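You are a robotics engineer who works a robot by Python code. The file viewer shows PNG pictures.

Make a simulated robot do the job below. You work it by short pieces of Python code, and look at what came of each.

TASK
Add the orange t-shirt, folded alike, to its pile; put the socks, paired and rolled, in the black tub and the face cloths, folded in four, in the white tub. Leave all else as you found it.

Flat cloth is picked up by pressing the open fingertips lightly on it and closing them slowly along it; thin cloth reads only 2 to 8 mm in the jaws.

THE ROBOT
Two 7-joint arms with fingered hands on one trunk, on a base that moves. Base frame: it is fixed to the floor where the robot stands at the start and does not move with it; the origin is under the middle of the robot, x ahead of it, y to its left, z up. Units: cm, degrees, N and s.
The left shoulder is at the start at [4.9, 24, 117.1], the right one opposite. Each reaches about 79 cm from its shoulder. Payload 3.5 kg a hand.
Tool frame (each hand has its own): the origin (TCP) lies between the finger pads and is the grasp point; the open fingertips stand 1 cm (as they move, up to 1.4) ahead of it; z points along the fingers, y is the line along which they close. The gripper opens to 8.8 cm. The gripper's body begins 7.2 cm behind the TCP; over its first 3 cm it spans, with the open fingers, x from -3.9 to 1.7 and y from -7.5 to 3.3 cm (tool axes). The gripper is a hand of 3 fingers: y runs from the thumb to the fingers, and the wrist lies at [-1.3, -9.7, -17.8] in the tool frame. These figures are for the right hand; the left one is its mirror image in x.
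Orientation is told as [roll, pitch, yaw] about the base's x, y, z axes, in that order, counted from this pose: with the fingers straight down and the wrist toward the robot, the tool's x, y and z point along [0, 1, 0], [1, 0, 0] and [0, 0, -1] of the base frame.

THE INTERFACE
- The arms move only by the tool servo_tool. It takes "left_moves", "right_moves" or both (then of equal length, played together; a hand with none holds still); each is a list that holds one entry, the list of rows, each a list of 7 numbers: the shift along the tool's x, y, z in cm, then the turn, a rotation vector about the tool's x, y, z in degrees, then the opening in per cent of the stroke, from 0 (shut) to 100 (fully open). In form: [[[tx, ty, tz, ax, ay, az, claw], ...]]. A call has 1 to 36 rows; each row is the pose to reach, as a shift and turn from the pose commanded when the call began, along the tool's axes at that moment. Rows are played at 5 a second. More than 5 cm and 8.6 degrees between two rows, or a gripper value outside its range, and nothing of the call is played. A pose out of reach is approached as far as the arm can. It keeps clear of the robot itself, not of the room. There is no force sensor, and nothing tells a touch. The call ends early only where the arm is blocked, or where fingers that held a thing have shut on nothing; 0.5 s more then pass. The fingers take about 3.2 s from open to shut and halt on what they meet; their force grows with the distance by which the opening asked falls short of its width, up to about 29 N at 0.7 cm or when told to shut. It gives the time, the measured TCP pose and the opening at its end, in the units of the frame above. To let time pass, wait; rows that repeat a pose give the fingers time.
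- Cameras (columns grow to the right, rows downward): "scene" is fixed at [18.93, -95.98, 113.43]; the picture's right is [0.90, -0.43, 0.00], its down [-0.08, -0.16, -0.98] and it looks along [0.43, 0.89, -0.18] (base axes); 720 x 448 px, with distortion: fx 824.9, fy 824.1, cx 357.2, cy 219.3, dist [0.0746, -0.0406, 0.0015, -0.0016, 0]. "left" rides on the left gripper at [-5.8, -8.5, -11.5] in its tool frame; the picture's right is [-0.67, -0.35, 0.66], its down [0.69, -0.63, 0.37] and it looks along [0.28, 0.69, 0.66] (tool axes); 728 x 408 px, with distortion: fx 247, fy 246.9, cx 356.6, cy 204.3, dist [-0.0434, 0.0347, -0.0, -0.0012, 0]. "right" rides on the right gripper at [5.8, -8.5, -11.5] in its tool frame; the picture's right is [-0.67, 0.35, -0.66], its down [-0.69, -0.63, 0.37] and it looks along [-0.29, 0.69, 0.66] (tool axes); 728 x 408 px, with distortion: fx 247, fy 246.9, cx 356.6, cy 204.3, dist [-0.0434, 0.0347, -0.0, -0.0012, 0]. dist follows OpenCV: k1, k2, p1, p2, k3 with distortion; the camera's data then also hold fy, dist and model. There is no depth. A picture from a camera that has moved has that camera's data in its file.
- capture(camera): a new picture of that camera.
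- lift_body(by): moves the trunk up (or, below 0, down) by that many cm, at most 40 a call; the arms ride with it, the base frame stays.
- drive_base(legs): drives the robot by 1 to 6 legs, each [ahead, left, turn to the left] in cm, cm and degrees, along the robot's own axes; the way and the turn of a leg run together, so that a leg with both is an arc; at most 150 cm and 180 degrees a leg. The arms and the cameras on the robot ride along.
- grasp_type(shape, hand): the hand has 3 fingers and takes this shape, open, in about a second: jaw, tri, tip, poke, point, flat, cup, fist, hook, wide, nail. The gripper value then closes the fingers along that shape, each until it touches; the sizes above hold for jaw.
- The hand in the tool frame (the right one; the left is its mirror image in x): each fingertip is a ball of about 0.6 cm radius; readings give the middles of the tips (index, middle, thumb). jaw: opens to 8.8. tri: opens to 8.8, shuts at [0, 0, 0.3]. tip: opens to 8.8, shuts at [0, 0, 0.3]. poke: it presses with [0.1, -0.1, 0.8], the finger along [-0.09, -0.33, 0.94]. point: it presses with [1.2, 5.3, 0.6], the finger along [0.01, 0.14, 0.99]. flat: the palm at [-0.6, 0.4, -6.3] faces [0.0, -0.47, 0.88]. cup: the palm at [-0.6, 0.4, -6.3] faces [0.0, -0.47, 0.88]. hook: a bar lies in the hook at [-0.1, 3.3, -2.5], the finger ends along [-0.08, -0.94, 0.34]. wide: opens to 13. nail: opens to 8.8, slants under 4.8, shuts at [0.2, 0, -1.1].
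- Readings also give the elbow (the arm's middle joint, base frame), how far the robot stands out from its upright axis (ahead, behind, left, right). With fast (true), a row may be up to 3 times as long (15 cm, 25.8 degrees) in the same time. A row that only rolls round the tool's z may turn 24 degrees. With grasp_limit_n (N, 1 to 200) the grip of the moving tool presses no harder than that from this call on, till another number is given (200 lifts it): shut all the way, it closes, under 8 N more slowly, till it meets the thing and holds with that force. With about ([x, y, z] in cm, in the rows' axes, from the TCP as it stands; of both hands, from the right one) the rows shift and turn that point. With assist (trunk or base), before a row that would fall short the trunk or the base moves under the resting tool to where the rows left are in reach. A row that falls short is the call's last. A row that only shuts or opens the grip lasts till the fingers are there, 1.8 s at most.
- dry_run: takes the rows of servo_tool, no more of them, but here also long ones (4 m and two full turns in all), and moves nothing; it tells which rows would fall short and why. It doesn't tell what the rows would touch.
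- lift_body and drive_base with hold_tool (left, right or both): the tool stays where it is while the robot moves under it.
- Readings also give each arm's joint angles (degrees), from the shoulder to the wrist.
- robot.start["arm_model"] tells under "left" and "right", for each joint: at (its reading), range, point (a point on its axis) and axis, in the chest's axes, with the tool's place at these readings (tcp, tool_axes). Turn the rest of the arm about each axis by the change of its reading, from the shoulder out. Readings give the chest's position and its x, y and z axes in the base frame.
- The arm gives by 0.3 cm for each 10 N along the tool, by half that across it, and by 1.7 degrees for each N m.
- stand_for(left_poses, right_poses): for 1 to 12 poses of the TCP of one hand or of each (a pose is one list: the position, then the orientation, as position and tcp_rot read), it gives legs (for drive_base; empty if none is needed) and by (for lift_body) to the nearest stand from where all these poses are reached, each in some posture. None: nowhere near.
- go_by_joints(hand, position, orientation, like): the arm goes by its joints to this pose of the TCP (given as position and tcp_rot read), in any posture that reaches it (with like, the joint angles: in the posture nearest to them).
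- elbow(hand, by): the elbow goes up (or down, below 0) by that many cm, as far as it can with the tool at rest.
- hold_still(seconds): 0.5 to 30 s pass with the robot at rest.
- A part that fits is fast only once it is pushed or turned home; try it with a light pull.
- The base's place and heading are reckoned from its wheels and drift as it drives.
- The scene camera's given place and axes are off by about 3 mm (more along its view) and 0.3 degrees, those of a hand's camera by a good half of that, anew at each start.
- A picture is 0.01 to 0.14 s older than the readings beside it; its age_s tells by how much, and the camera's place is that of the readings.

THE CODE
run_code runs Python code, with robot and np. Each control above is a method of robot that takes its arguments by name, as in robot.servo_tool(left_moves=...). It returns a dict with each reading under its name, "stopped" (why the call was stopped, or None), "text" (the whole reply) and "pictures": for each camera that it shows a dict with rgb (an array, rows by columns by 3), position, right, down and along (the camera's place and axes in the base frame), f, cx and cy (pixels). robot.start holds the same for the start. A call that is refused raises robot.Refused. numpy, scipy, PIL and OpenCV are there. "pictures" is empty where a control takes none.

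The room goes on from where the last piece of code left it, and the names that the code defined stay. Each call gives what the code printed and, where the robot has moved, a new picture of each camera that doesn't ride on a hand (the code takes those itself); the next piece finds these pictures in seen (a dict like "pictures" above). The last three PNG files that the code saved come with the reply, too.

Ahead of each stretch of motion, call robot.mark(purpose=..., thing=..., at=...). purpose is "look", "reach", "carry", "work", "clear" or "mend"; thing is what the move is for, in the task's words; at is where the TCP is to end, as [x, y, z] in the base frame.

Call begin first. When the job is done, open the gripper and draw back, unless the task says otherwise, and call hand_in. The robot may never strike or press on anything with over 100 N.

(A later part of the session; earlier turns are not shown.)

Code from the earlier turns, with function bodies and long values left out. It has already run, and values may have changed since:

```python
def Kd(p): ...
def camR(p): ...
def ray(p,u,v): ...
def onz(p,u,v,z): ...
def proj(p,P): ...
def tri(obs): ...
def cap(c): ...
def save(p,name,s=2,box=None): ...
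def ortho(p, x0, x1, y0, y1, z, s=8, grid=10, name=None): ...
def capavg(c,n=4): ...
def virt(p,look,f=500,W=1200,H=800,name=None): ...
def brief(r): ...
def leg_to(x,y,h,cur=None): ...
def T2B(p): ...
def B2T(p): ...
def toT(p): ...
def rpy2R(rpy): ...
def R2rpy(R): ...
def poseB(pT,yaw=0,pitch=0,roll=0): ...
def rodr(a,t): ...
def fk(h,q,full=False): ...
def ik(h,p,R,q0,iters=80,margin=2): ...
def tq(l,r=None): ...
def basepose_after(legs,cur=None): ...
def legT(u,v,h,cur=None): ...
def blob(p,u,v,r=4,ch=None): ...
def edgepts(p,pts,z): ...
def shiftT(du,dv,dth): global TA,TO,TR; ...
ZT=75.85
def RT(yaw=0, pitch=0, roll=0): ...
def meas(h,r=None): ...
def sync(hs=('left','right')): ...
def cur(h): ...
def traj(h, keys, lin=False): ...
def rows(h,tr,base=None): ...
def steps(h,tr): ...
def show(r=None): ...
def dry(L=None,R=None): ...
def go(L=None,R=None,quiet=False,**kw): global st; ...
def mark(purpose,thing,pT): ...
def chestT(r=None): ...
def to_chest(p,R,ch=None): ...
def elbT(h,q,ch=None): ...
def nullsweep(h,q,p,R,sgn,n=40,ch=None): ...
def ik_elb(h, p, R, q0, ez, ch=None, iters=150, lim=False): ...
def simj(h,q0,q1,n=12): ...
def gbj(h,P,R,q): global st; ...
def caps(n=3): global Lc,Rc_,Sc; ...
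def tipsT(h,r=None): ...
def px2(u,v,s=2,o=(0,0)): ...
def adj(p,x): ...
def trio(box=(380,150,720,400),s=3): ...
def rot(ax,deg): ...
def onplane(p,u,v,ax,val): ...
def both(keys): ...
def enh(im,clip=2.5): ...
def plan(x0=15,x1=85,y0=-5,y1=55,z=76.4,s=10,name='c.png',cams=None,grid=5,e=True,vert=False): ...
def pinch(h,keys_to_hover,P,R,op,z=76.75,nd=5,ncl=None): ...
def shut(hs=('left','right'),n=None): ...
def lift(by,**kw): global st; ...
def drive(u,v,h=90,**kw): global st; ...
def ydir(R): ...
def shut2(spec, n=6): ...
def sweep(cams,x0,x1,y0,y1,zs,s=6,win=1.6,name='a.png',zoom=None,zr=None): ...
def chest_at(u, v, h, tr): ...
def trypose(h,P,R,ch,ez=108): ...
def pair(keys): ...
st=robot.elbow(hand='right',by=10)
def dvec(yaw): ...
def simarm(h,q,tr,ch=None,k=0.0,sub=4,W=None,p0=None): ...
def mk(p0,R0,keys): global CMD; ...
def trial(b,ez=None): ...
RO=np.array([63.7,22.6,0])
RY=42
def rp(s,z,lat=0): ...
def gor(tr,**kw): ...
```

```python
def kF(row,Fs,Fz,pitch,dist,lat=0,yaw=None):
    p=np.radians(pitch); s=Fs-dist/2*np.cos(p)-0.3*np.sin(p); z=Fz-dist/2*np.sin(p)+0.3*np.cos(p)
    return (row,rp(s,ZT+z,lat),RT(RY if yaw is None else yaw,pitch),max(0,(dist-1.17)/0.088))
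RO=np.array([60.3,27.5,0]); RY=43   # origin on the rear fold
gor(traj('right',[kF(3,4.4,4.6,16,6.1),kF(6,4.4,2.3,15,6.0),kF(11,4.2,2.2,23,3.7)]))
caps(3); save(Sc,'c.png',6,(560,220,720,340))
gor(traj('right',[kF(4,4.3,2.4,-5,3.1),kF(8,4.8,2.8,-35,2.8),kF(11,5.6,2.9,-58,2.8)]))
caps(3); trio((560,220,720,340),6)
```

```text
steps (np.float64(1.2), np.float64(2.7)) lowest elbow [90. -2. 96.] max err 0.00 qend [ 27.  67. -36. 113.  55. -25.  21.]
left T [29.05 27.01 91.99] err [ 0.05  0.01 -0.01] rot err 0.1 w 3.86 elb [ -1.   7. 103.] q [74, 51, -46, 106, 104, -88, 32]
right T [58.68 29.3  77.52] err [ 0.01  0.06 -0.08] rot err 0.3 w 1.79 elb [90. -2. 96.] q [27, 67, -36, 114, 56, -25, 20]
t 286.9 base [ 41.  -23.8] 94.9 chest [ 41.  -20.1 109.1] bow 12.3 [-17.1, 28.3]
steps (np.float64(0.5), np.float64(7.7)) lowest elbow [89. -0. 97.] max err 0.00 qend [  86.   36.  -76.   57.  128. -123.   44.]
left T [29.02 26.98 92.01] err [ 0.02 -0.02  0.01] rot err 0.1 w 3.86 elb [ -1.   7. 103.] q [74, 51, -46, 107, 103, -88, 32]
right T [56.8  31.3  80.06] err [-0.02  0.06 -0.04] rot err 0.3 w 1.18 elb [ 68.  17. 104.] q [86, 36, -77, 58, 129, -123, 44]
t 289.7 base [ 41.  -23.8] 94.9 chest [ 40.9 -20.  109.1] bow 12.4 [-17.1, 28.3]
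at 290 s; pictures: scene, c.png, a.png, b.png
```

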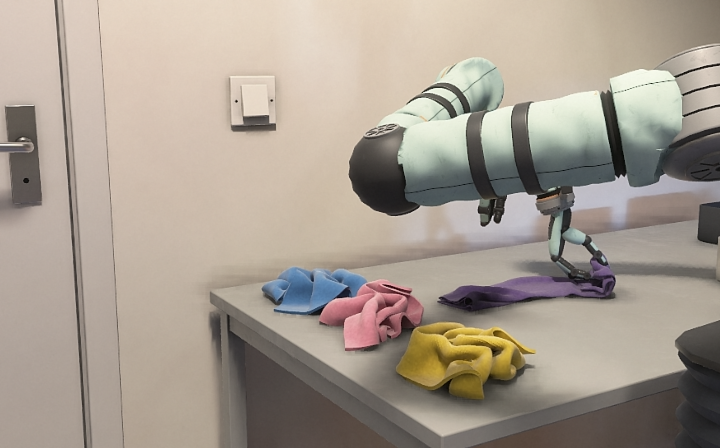

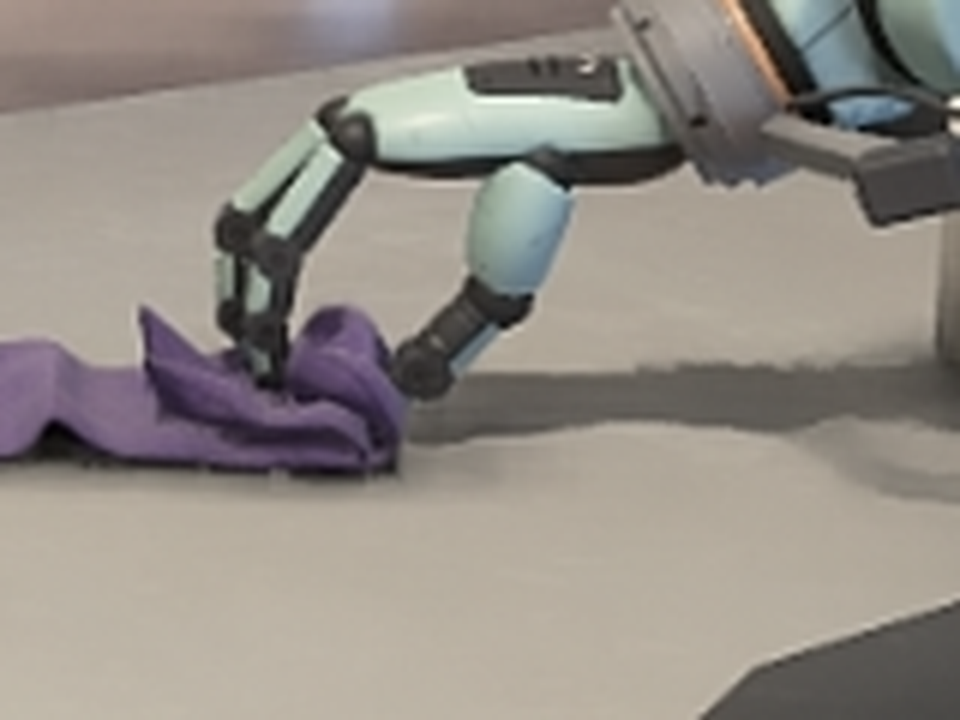

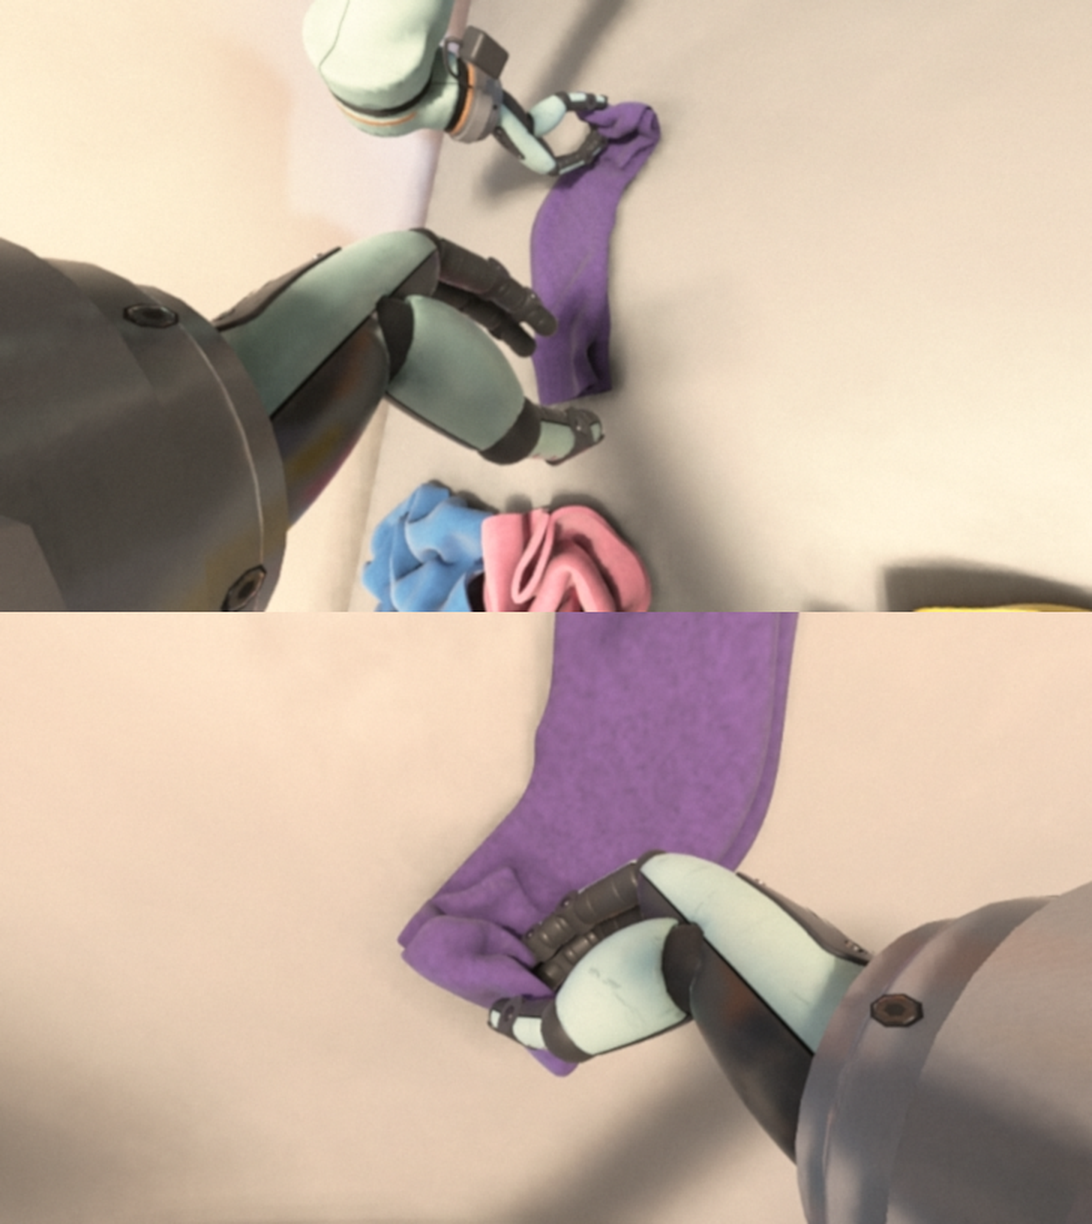

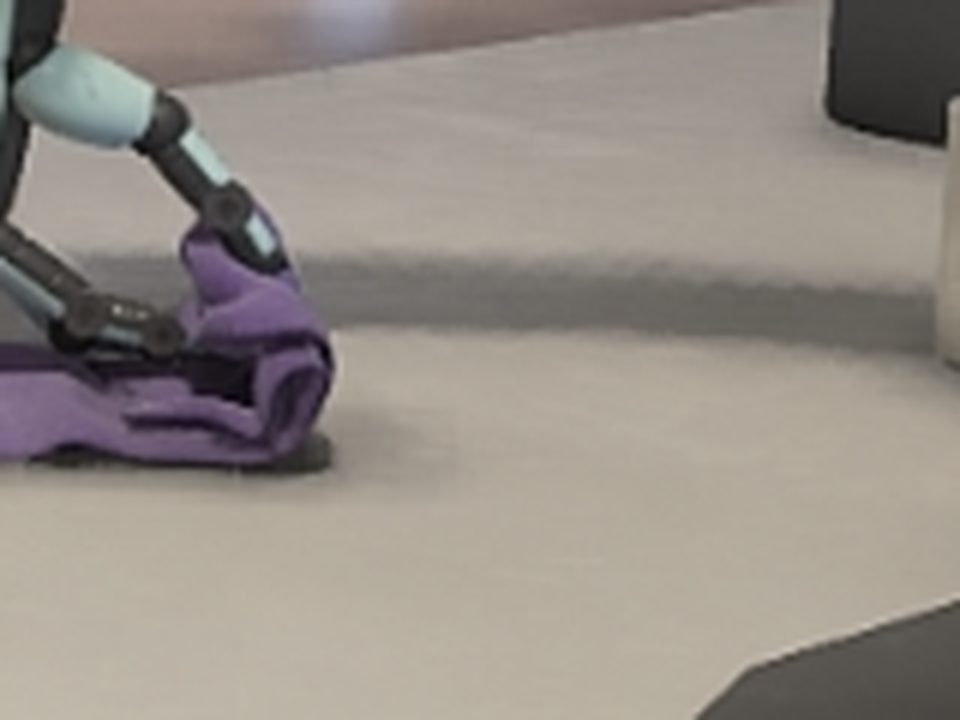

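```python
gor(traj('right',[kF(5,9.2,2.4,-58,2.8)]),quiet=True)
caps(3); save(Sc,'c.png',6,(540,220,700,340))
gor(traj('right',[kF(3,11.2,2.4,-45,3.9),kF(6,13.8,2.6,-28,4.6),kF(9,13.8,6.5,-8,5.5),kF(12,11,8,12,6.6)]))
caps(3); trio((540,220,700,340),6)
```

```text
steps (np.float64(0.7), np.float64(0.0)) lowest elbow [ 62.  18. 103.] max err 0.00 qend [  88.   24.  -75.   37.  126. -123.   35.]
steps (np.float64(1.5), np.float64(6.7)) lowest elbow [ 87.   6. 101.] max err 0.00 qend [ 52.  68. -47. 110.  71. -46.  32.]
left T [29.04 27.03 91.98] err [ 0.04  0.03 -0.02] rot err 0.1 w 3.86 elb [ -1.   7. 103.] q [74, 51, -46, 106, 103, -88, 32]
right T [55.06 33.19 83.36] err [ 0.02  0.05 -0.1 ] rot err 0.3 w 5.35 elb [ 87.   5. 101.] q [51, 68, -46, 111, 72, -47, 32]
t 295.4 base [ 41.  -23.8] 94.9 chest [ 40.9 -20.  109.1] bow 12.4 [-17.1, 28.3]
at 295 s; pictures: scene, c.png, a.png, b.png
```

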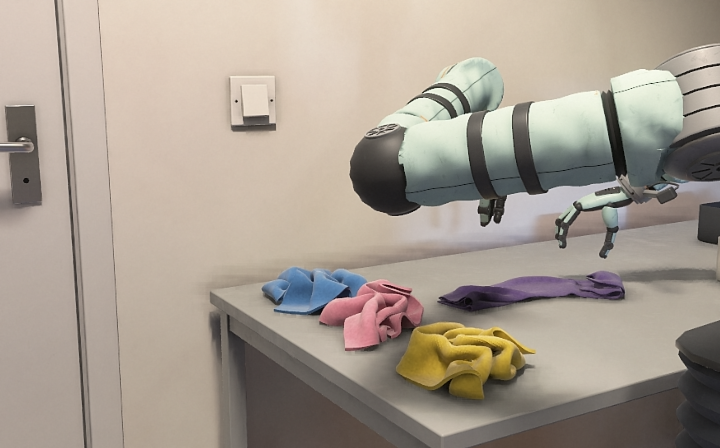

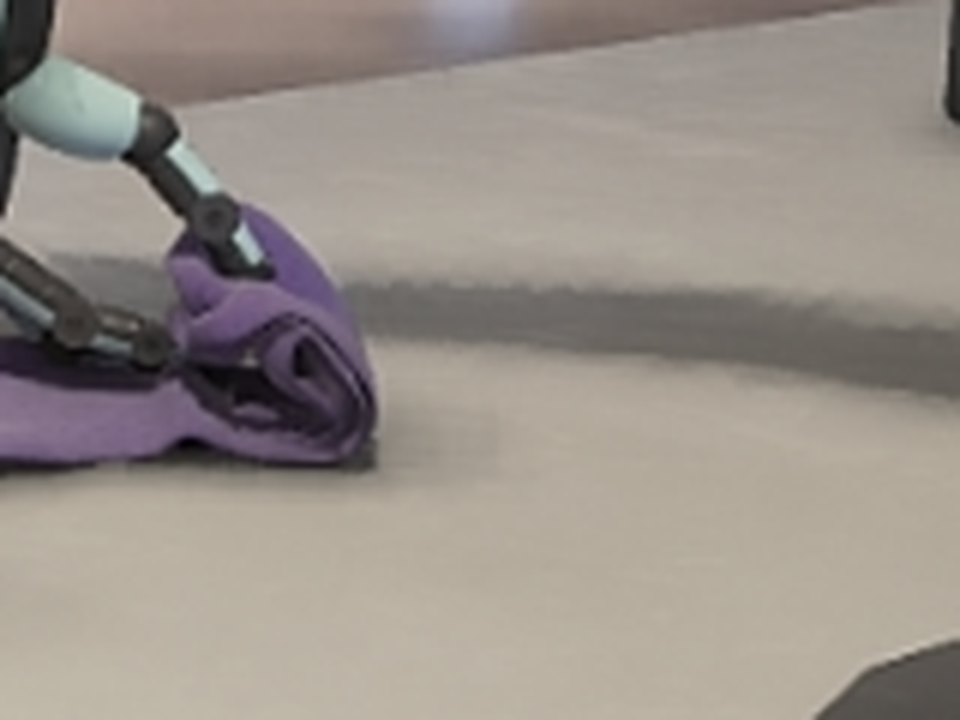

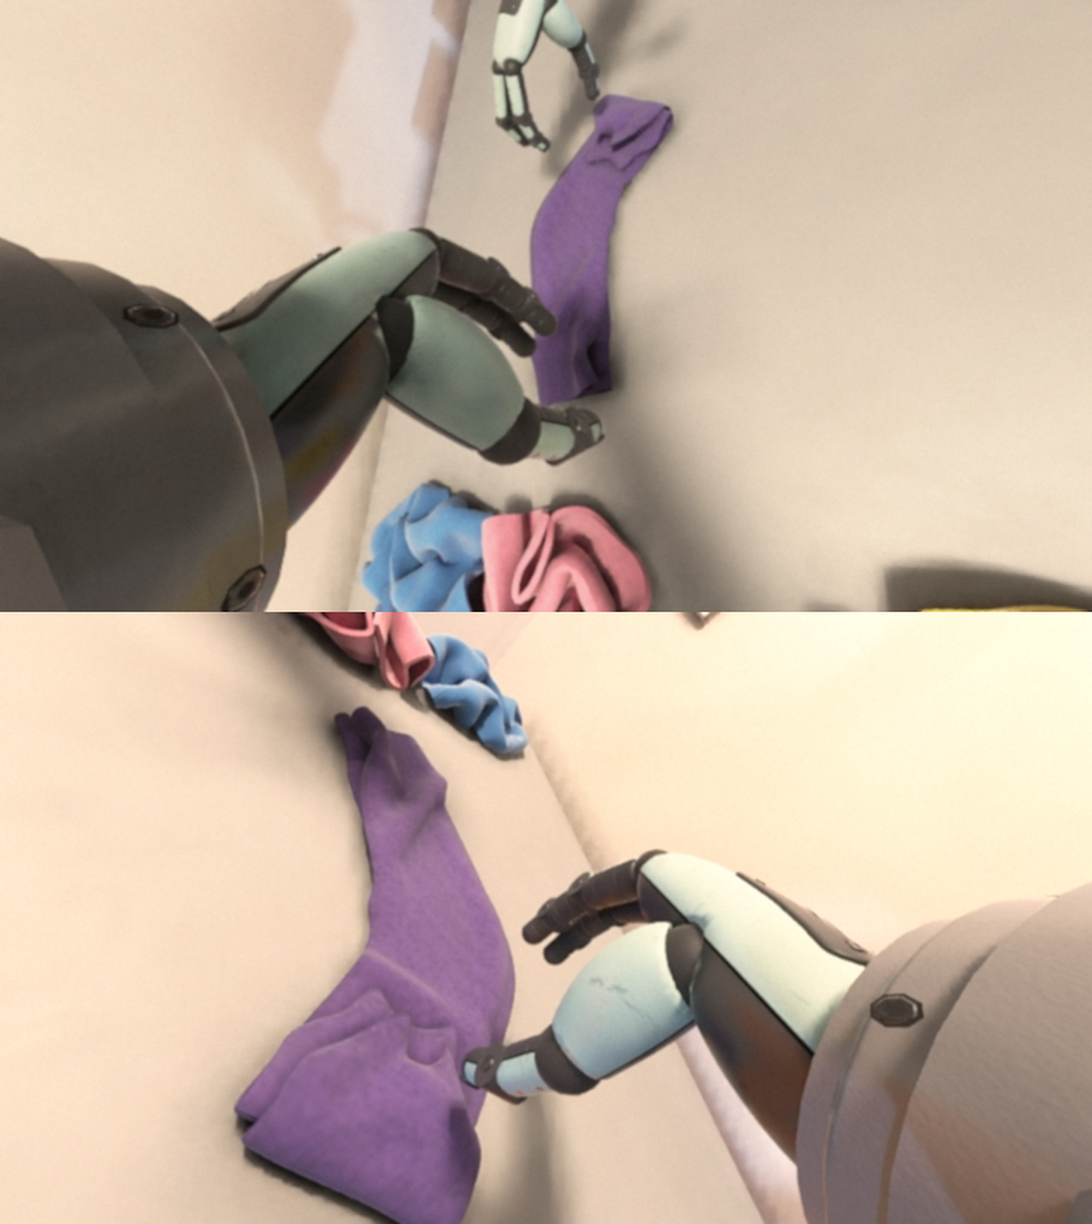

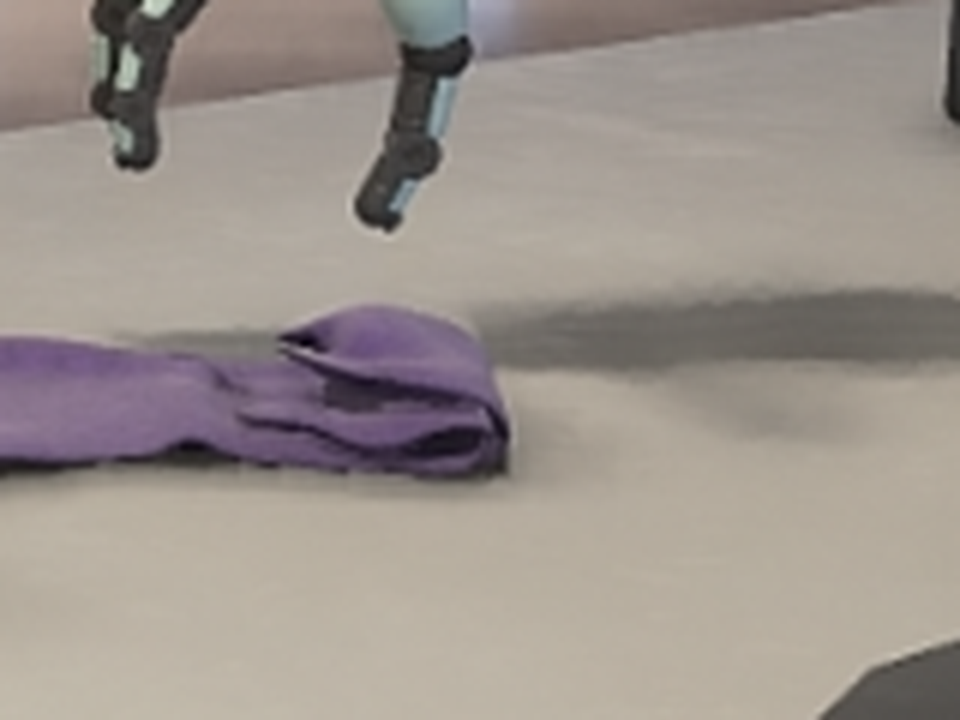

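```python
mark('reach','socks',rp(3,77.5))
drive(36.5,-23.8,103,hold_tool='both'); show()
caps(3); trio((540,220,700,340),6); plan(35,70,15,50,ZT+0.8,22)
```

```text
left T [29.22 26.97 91.98] err [0. 0. 0.] rot err 0.0 w 3.86 elb [ -1.   7. 103.] q [83, 32, -52, 95, 100, -90, 32]
right T [55.25 33.01 83.42] err [0. 0. 0.] rot err 0.0 w 5.35 elb [ 84.   4. 108.] q [36, 89, -40, 116, 76, -29, 25]
t 297.4 base [ 36.6 -24.1] 102.8 chest [ 35.9 -20.2 109. ] bow 12.4 [-17.1, 28.4]
at 297 s; pictures: scene, a.png, b.png, c.png
```

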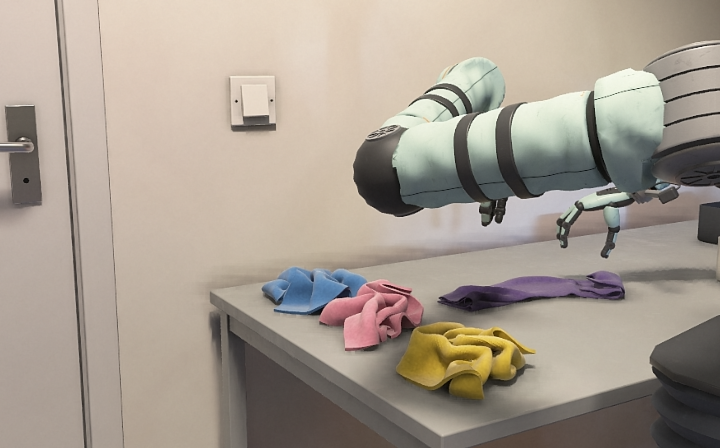

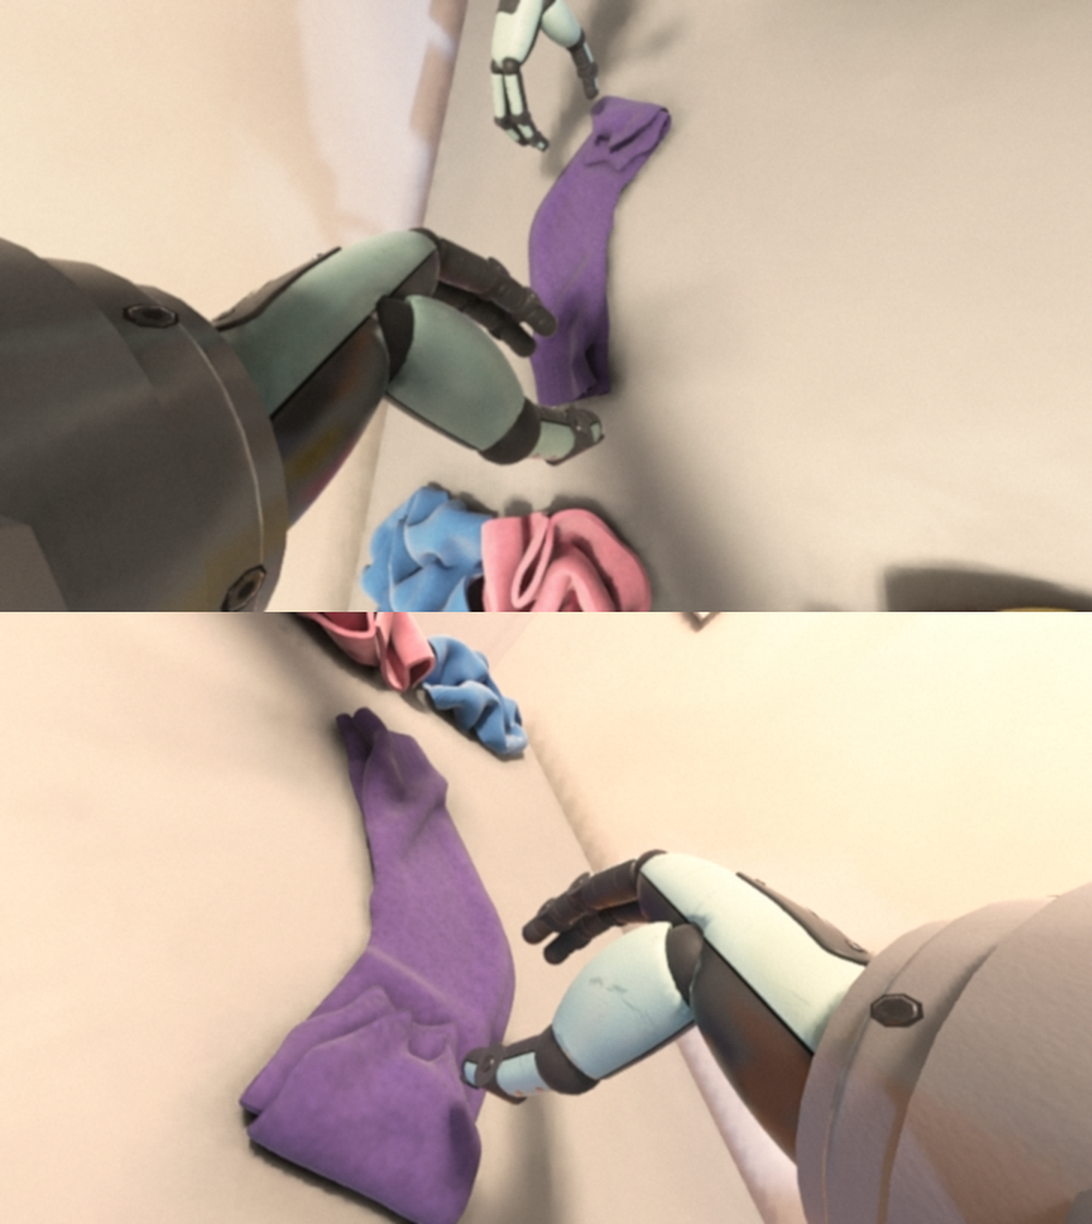

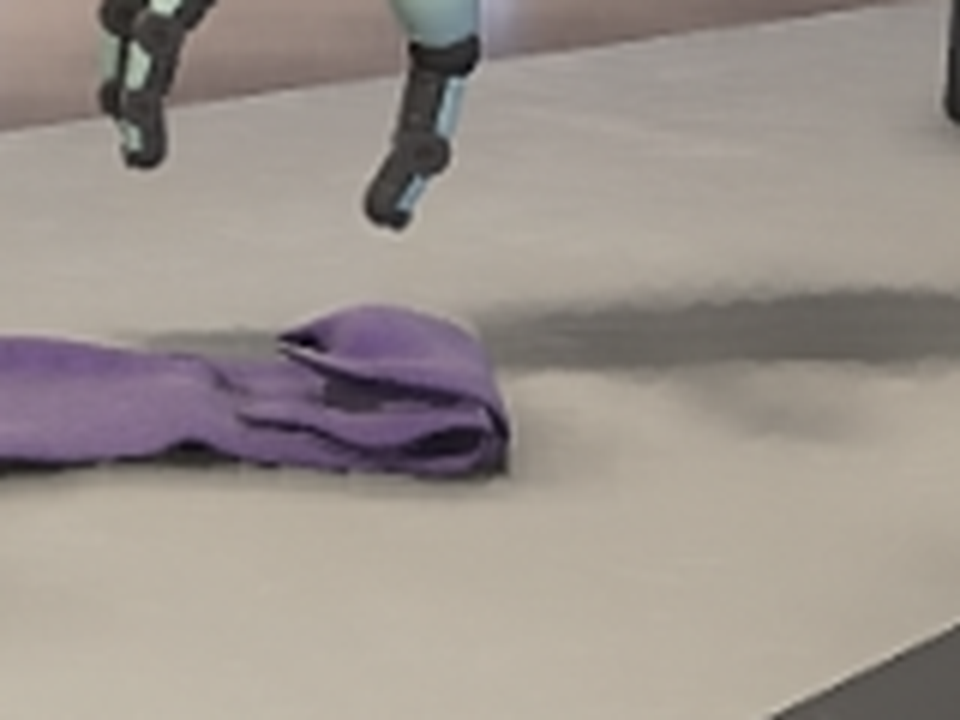

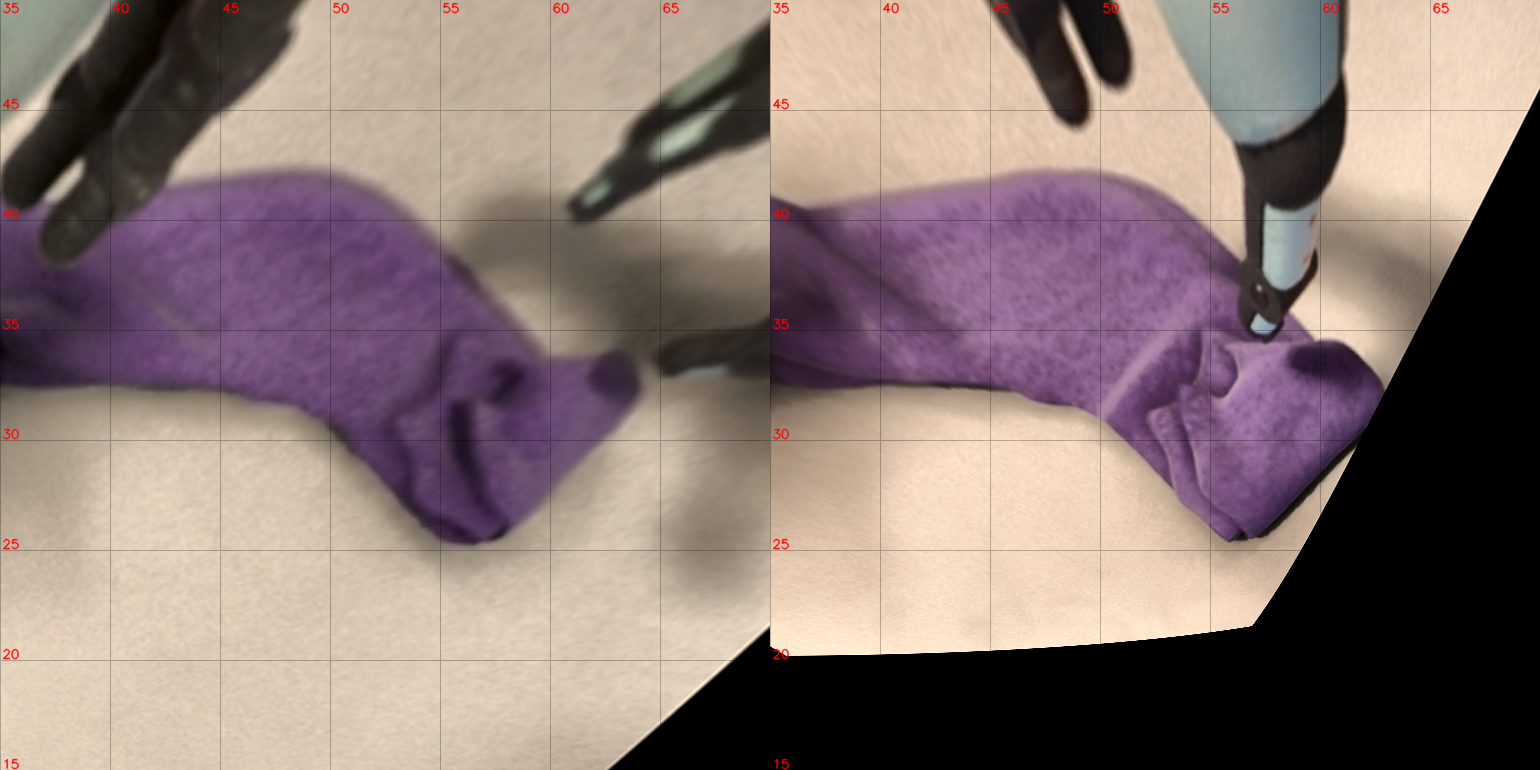

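```python
def kP(row,xy,z,pitch,dist,yaw,ref='F',op=None):
    p=np.radians(pitch); sg=1 if ref=='F' else -1
    s=-sg*dist/2*np.cos(p)-0.3*np.sin(p); zz=z-sg*dist/2*np.sin(p)+0.3*np.cos(p)
    P=np.array([xy[0],xy[1],ZT+zz])+s*dvec(yaw)
    return (row,P,RT(yaw,pitch),max(0,(dist-1.17)/0.088) if op is None else op)
RO=np.array([59.8,28.2,0]); RY=45
xy=lambda s,lat=0: rp(s,0,lat)[:2]
gor(traj('right',[kP(4,xy(4.2),4.8,13,5.7,45),kP(7,xy(4.2),1.9,12,5.6,45),kP(14,xy(3.9),1.5,20,2.3,45,op=0)]),grasp_limit_n=12)
caps(3); save(Sc,'c.png',6,(540,220,700,340))
mark('work','socks',[51,36,79])
gor(traj('right',[kP(4,xy(4.8),4.2,-10,2.3,46,op=0),kP(8,xy(7.6,0.2),5.8,-38,2.3,52,op=0),kP(11,xy(10.4,0.7),4.6,-52,2.3,60,op=0),kP(14,[51.3,35.6],2.3,-54,2.3,65,op=0)]))
caps(3); trio((520,220,680,340),6)
```

```text
steps (np.float64(2.1), np.float64(1.1)) lowest elbow [ 86.   1. 104.] max err 0.00 qend [ 17.  86. -36. 113.  60.  -8.  16.]
left T [29.15 26.98 91.97] err [-0.07  0.   -0.01] rot err 0.1 w 3.86 elb [ -1.   7. 103.] q [83, 32, -52, 94, 100, -90, 32]
right T [57.93 30.12 77.26] err [0.05 0.   0.02] rot err 0.1 w 1.37 elb [ 86.   1. 105.] q [16, 86, -35, 113, 60, -7, 17]
t 300.6 base [ 36.7 -24.1] 102.8 chest [ 35.8 -20.2 109. ] bow 12.3 [-17.1, 28.4]
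steps (np.float64(1.3), np.float64(7.5)) lowest elbow [ 64.  20. 104.] max err 0.00 qend [  82.   46.  -75.   65.  119. -115.   23.]
left T [29.11 26.98 91.98] err [-0.11  0.01  0.  ] rot err 0.1 w 3.86 elb [ -1.   7. 103.] q [83, 32, -52, 95, 100, -90, 32]
right T [51.61 35.39 79.28] err [-0.08 -0.02  0.02] rot err 0.2 w 1.04 elb [ 64.  20. 104.] q [81, 47, -74, 68, 119, -116, 24]
t 304.0 base [ 36.7 -24. ] 102.8 chest [ 35.7 -20.1 109. ] bow 12.4 [-17.1, 28.4]
at 304 s; pictures: scene, c.png, a.png, b.png
```

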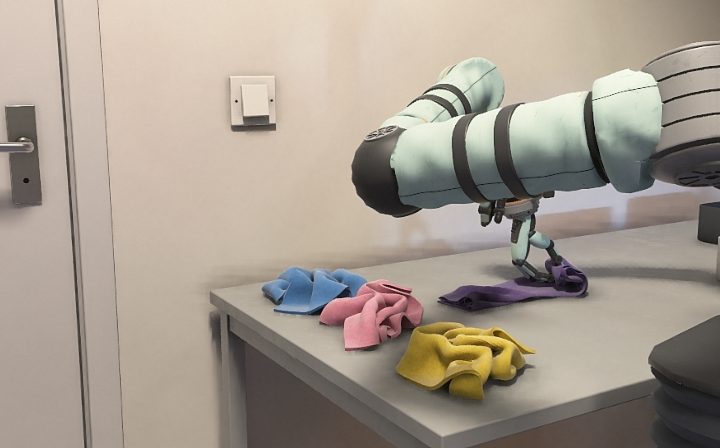

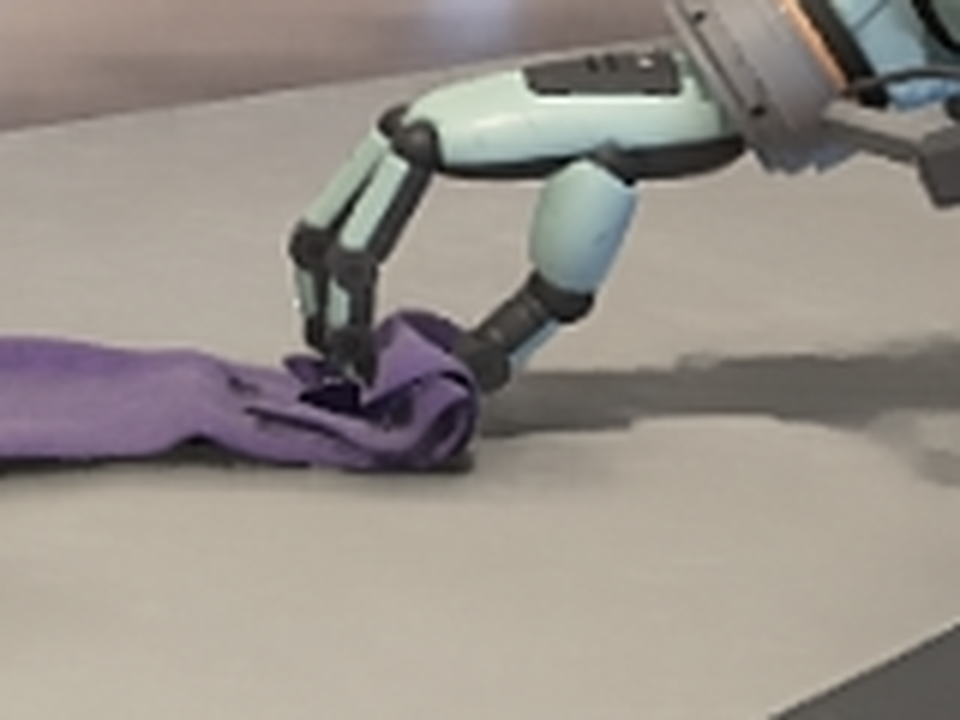

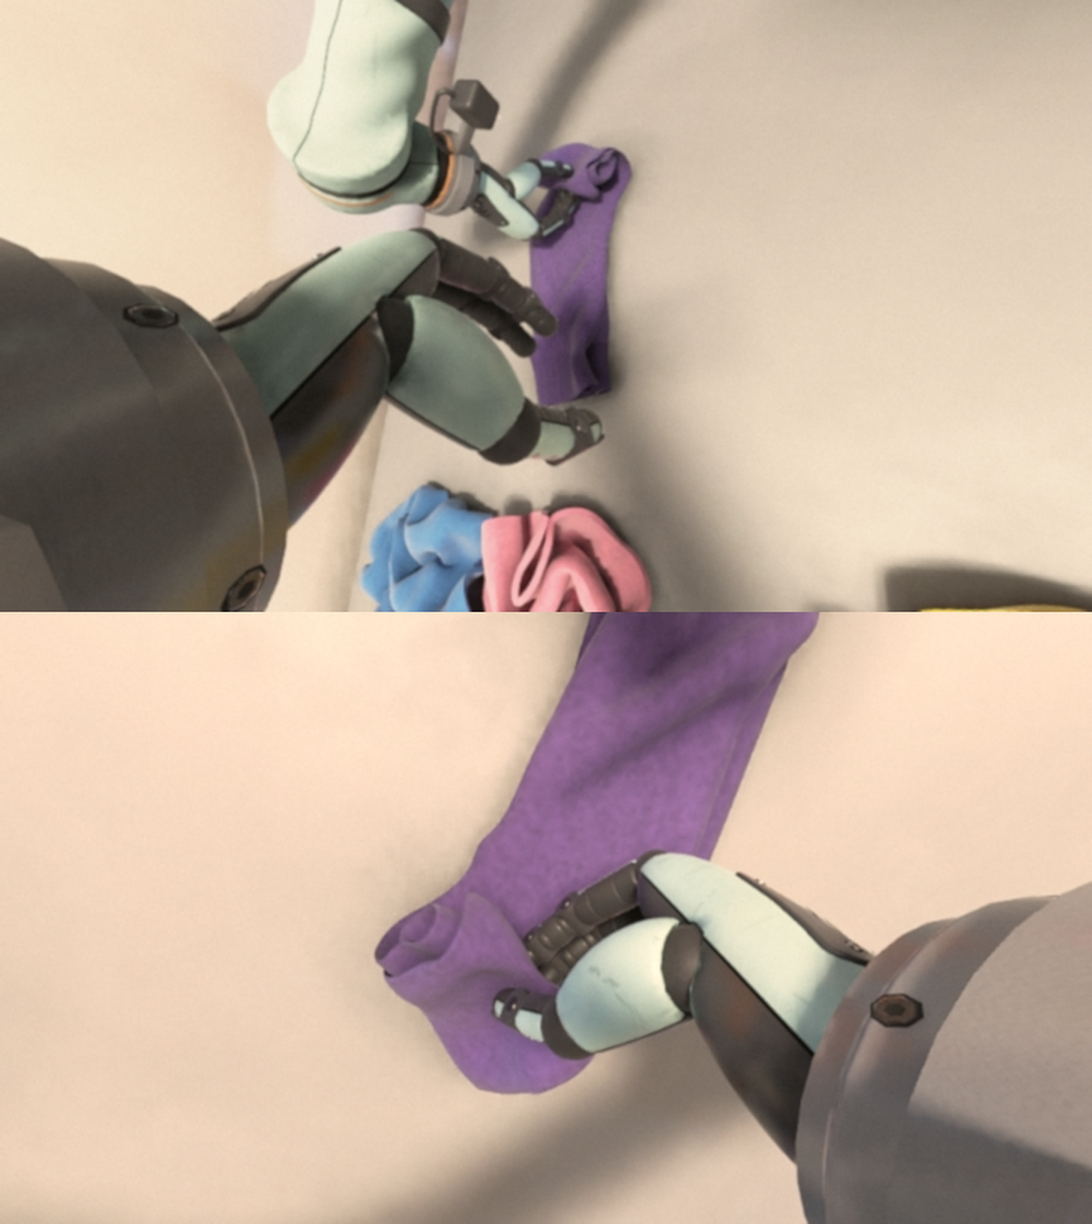

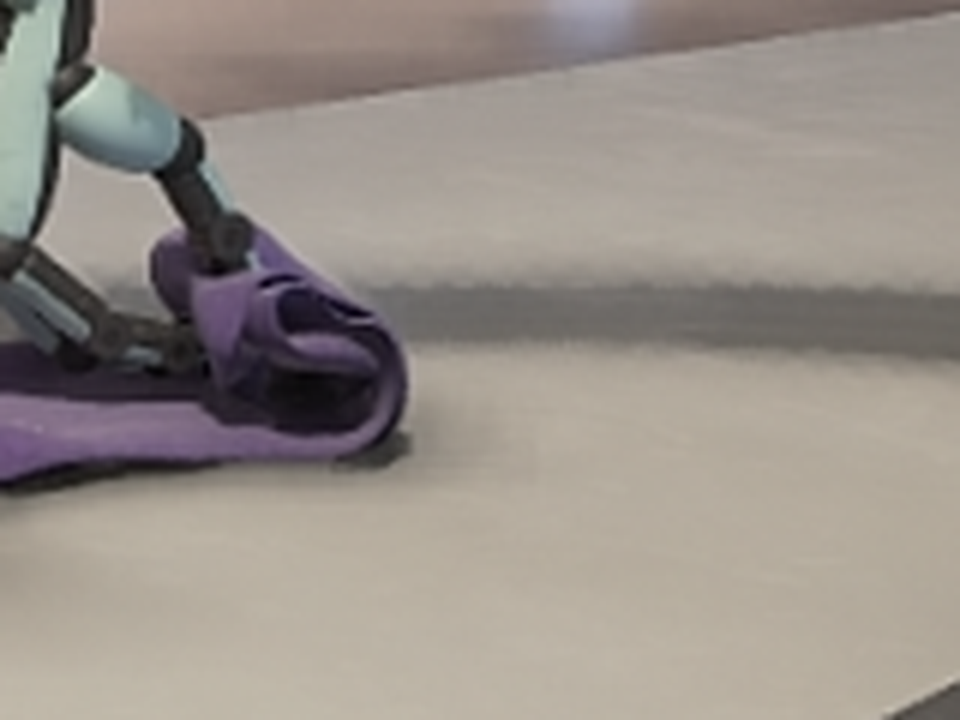

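```python
RO=np.array([52.5,35.0,0]); RY=66
gor(traj('right',[kP(3,xy(0.8),3.7,-33,3.5,66,'T'),kP(7,xy(1.3),2.4,-3,5.4,67,'T')]))
caps(3); save(Sc,'c.png',6,(500,220,660,340))
gor(traj('right',[kP(2,xy(1.3),4.2,-2,5.6,68,'T'),kP(6,xy(-2.8),7,8,6.4,72,'T')]))
caps(3); trio((500,220,660,340),6)
```

```text
steps (np.float64(0.6), np.float64(7.5)) lowest elbow [ 76.  13. 100.] max err 0.00 qend [ 53.  63. -45.  90. 104. -64.  -8.]
left T [29.14 26.99 91.97] err [-0.08  0.02 -0.01] rot err 0.1 w 3.86 elb [ -1.   7. 103.] q [83, 32, -52, 95, 100, -90, 32]
right T [48.77 36.59 78.45] err [-0.04  0.    0.04] rot err 0.2 w 4.03 elb [ 76.  12. 100.] q [53, 64, -45, 91, 103, -64, -8]
t 305.9 base [ 36.7 -24. ] 102.8 chest [ 35.8 -20.2 109. ] bow 12.4 [-17.1, 28.4]
steps (np.float64(1.7), np.float64(2.7)) lowest elbow [ 76.  13. 100.] max err 0.00 qend [ 43.  72. -33.  96. 120. -60. -25.]
left T [29.11 27.01 91.94] err [-0.11  0.04 -0.04] rot err 0.1 w 3.86 elb [ -1.   7. 103.] q [83, 32, -52, 95, 100, -90, 32]
right T [51.97 34.9  83.6 ] err [-0.12  0.07  0.01] rot err 0.3 w 5.15 elb [ 81.   9. 101.] q [43, 73, -33, 97, 120, -60, -24]
t 307.7 base [ 36.7 -24. ] 102.8 chest [ 35.8 -20.1 109. ] bow 12.4 [-17.1, 28.4]
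at 308 s; pictures: scene, c.png, a.png, b.png
```

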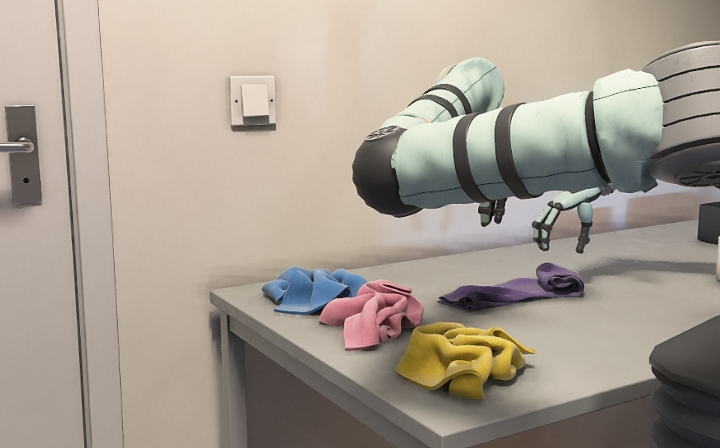

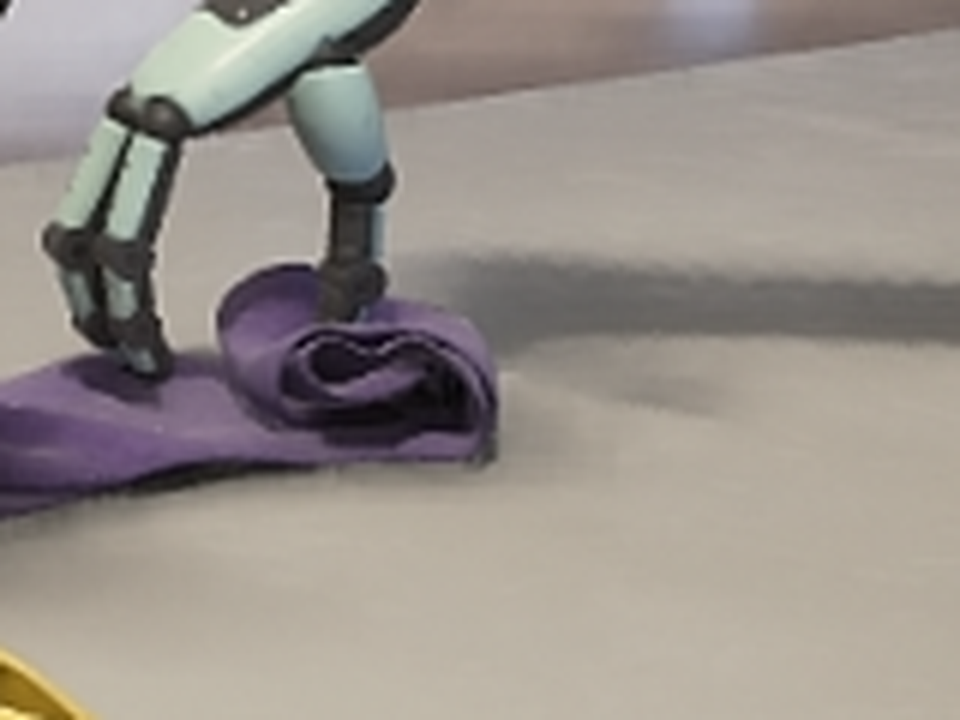

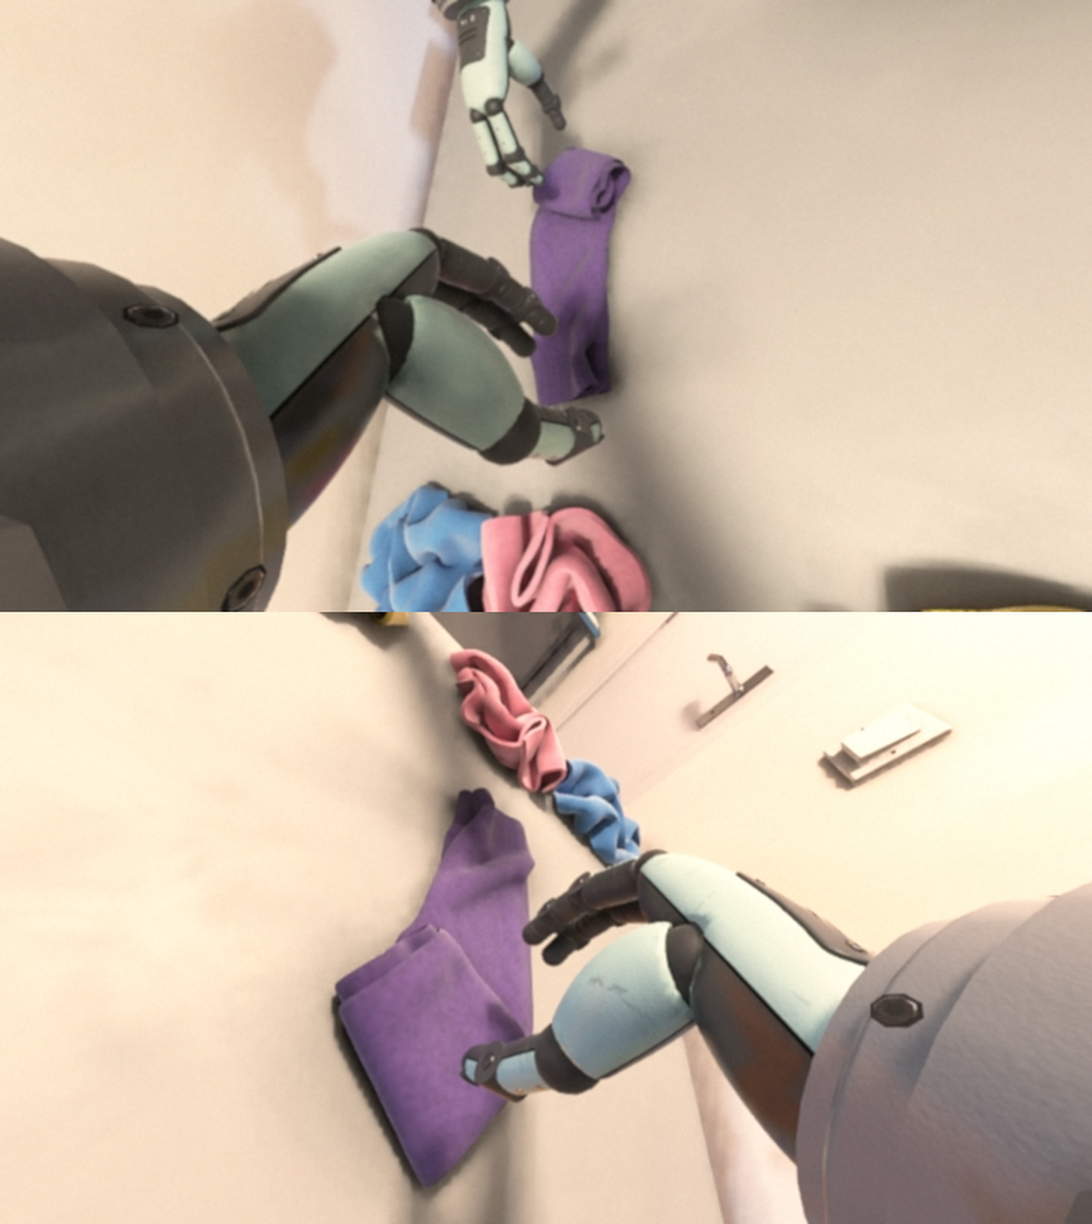

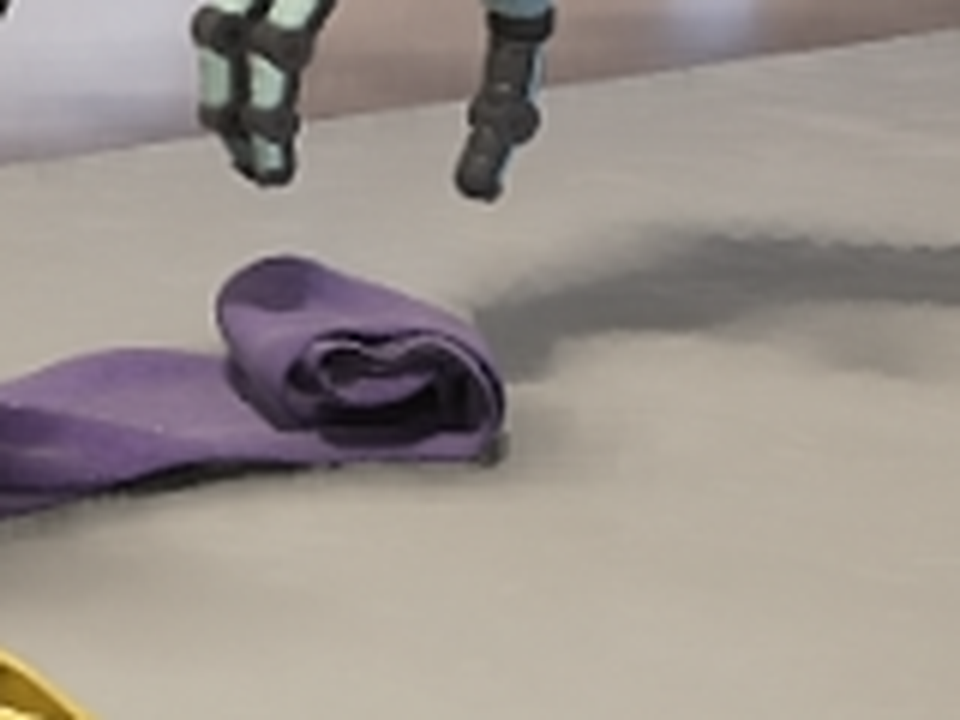

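```python
plan(35,65,22,47,ZT+0.8,25,name='a.png')
sweep([Rc_,Lc],40,62,25,45,np.arange(ZT,ZT+6,0.2),8,name='b.png')
for u,v in [(340,395),(425,573),(435,315),(530,425)]:
    print([onz(Rc_,u/1.5,v/1.5,z).round(1) for z in (ZT+0.8,ZT+2.8)])
```

```text
[array([52.3, 30.4, 76.6]), array([53.2, 29.9, 78.6])]
[array([58.4, 36.4, 76.6]), array([58.5, 35.2, 78.6])]
[array([45.6, 33.7, 76.6]), array([47.2, 32.9, 78.6])]
[array([49.9, 42.1, 76.6]), array([51. , 40.3, 78.6])]
at 308 s; pictures: a.png, b.png
```

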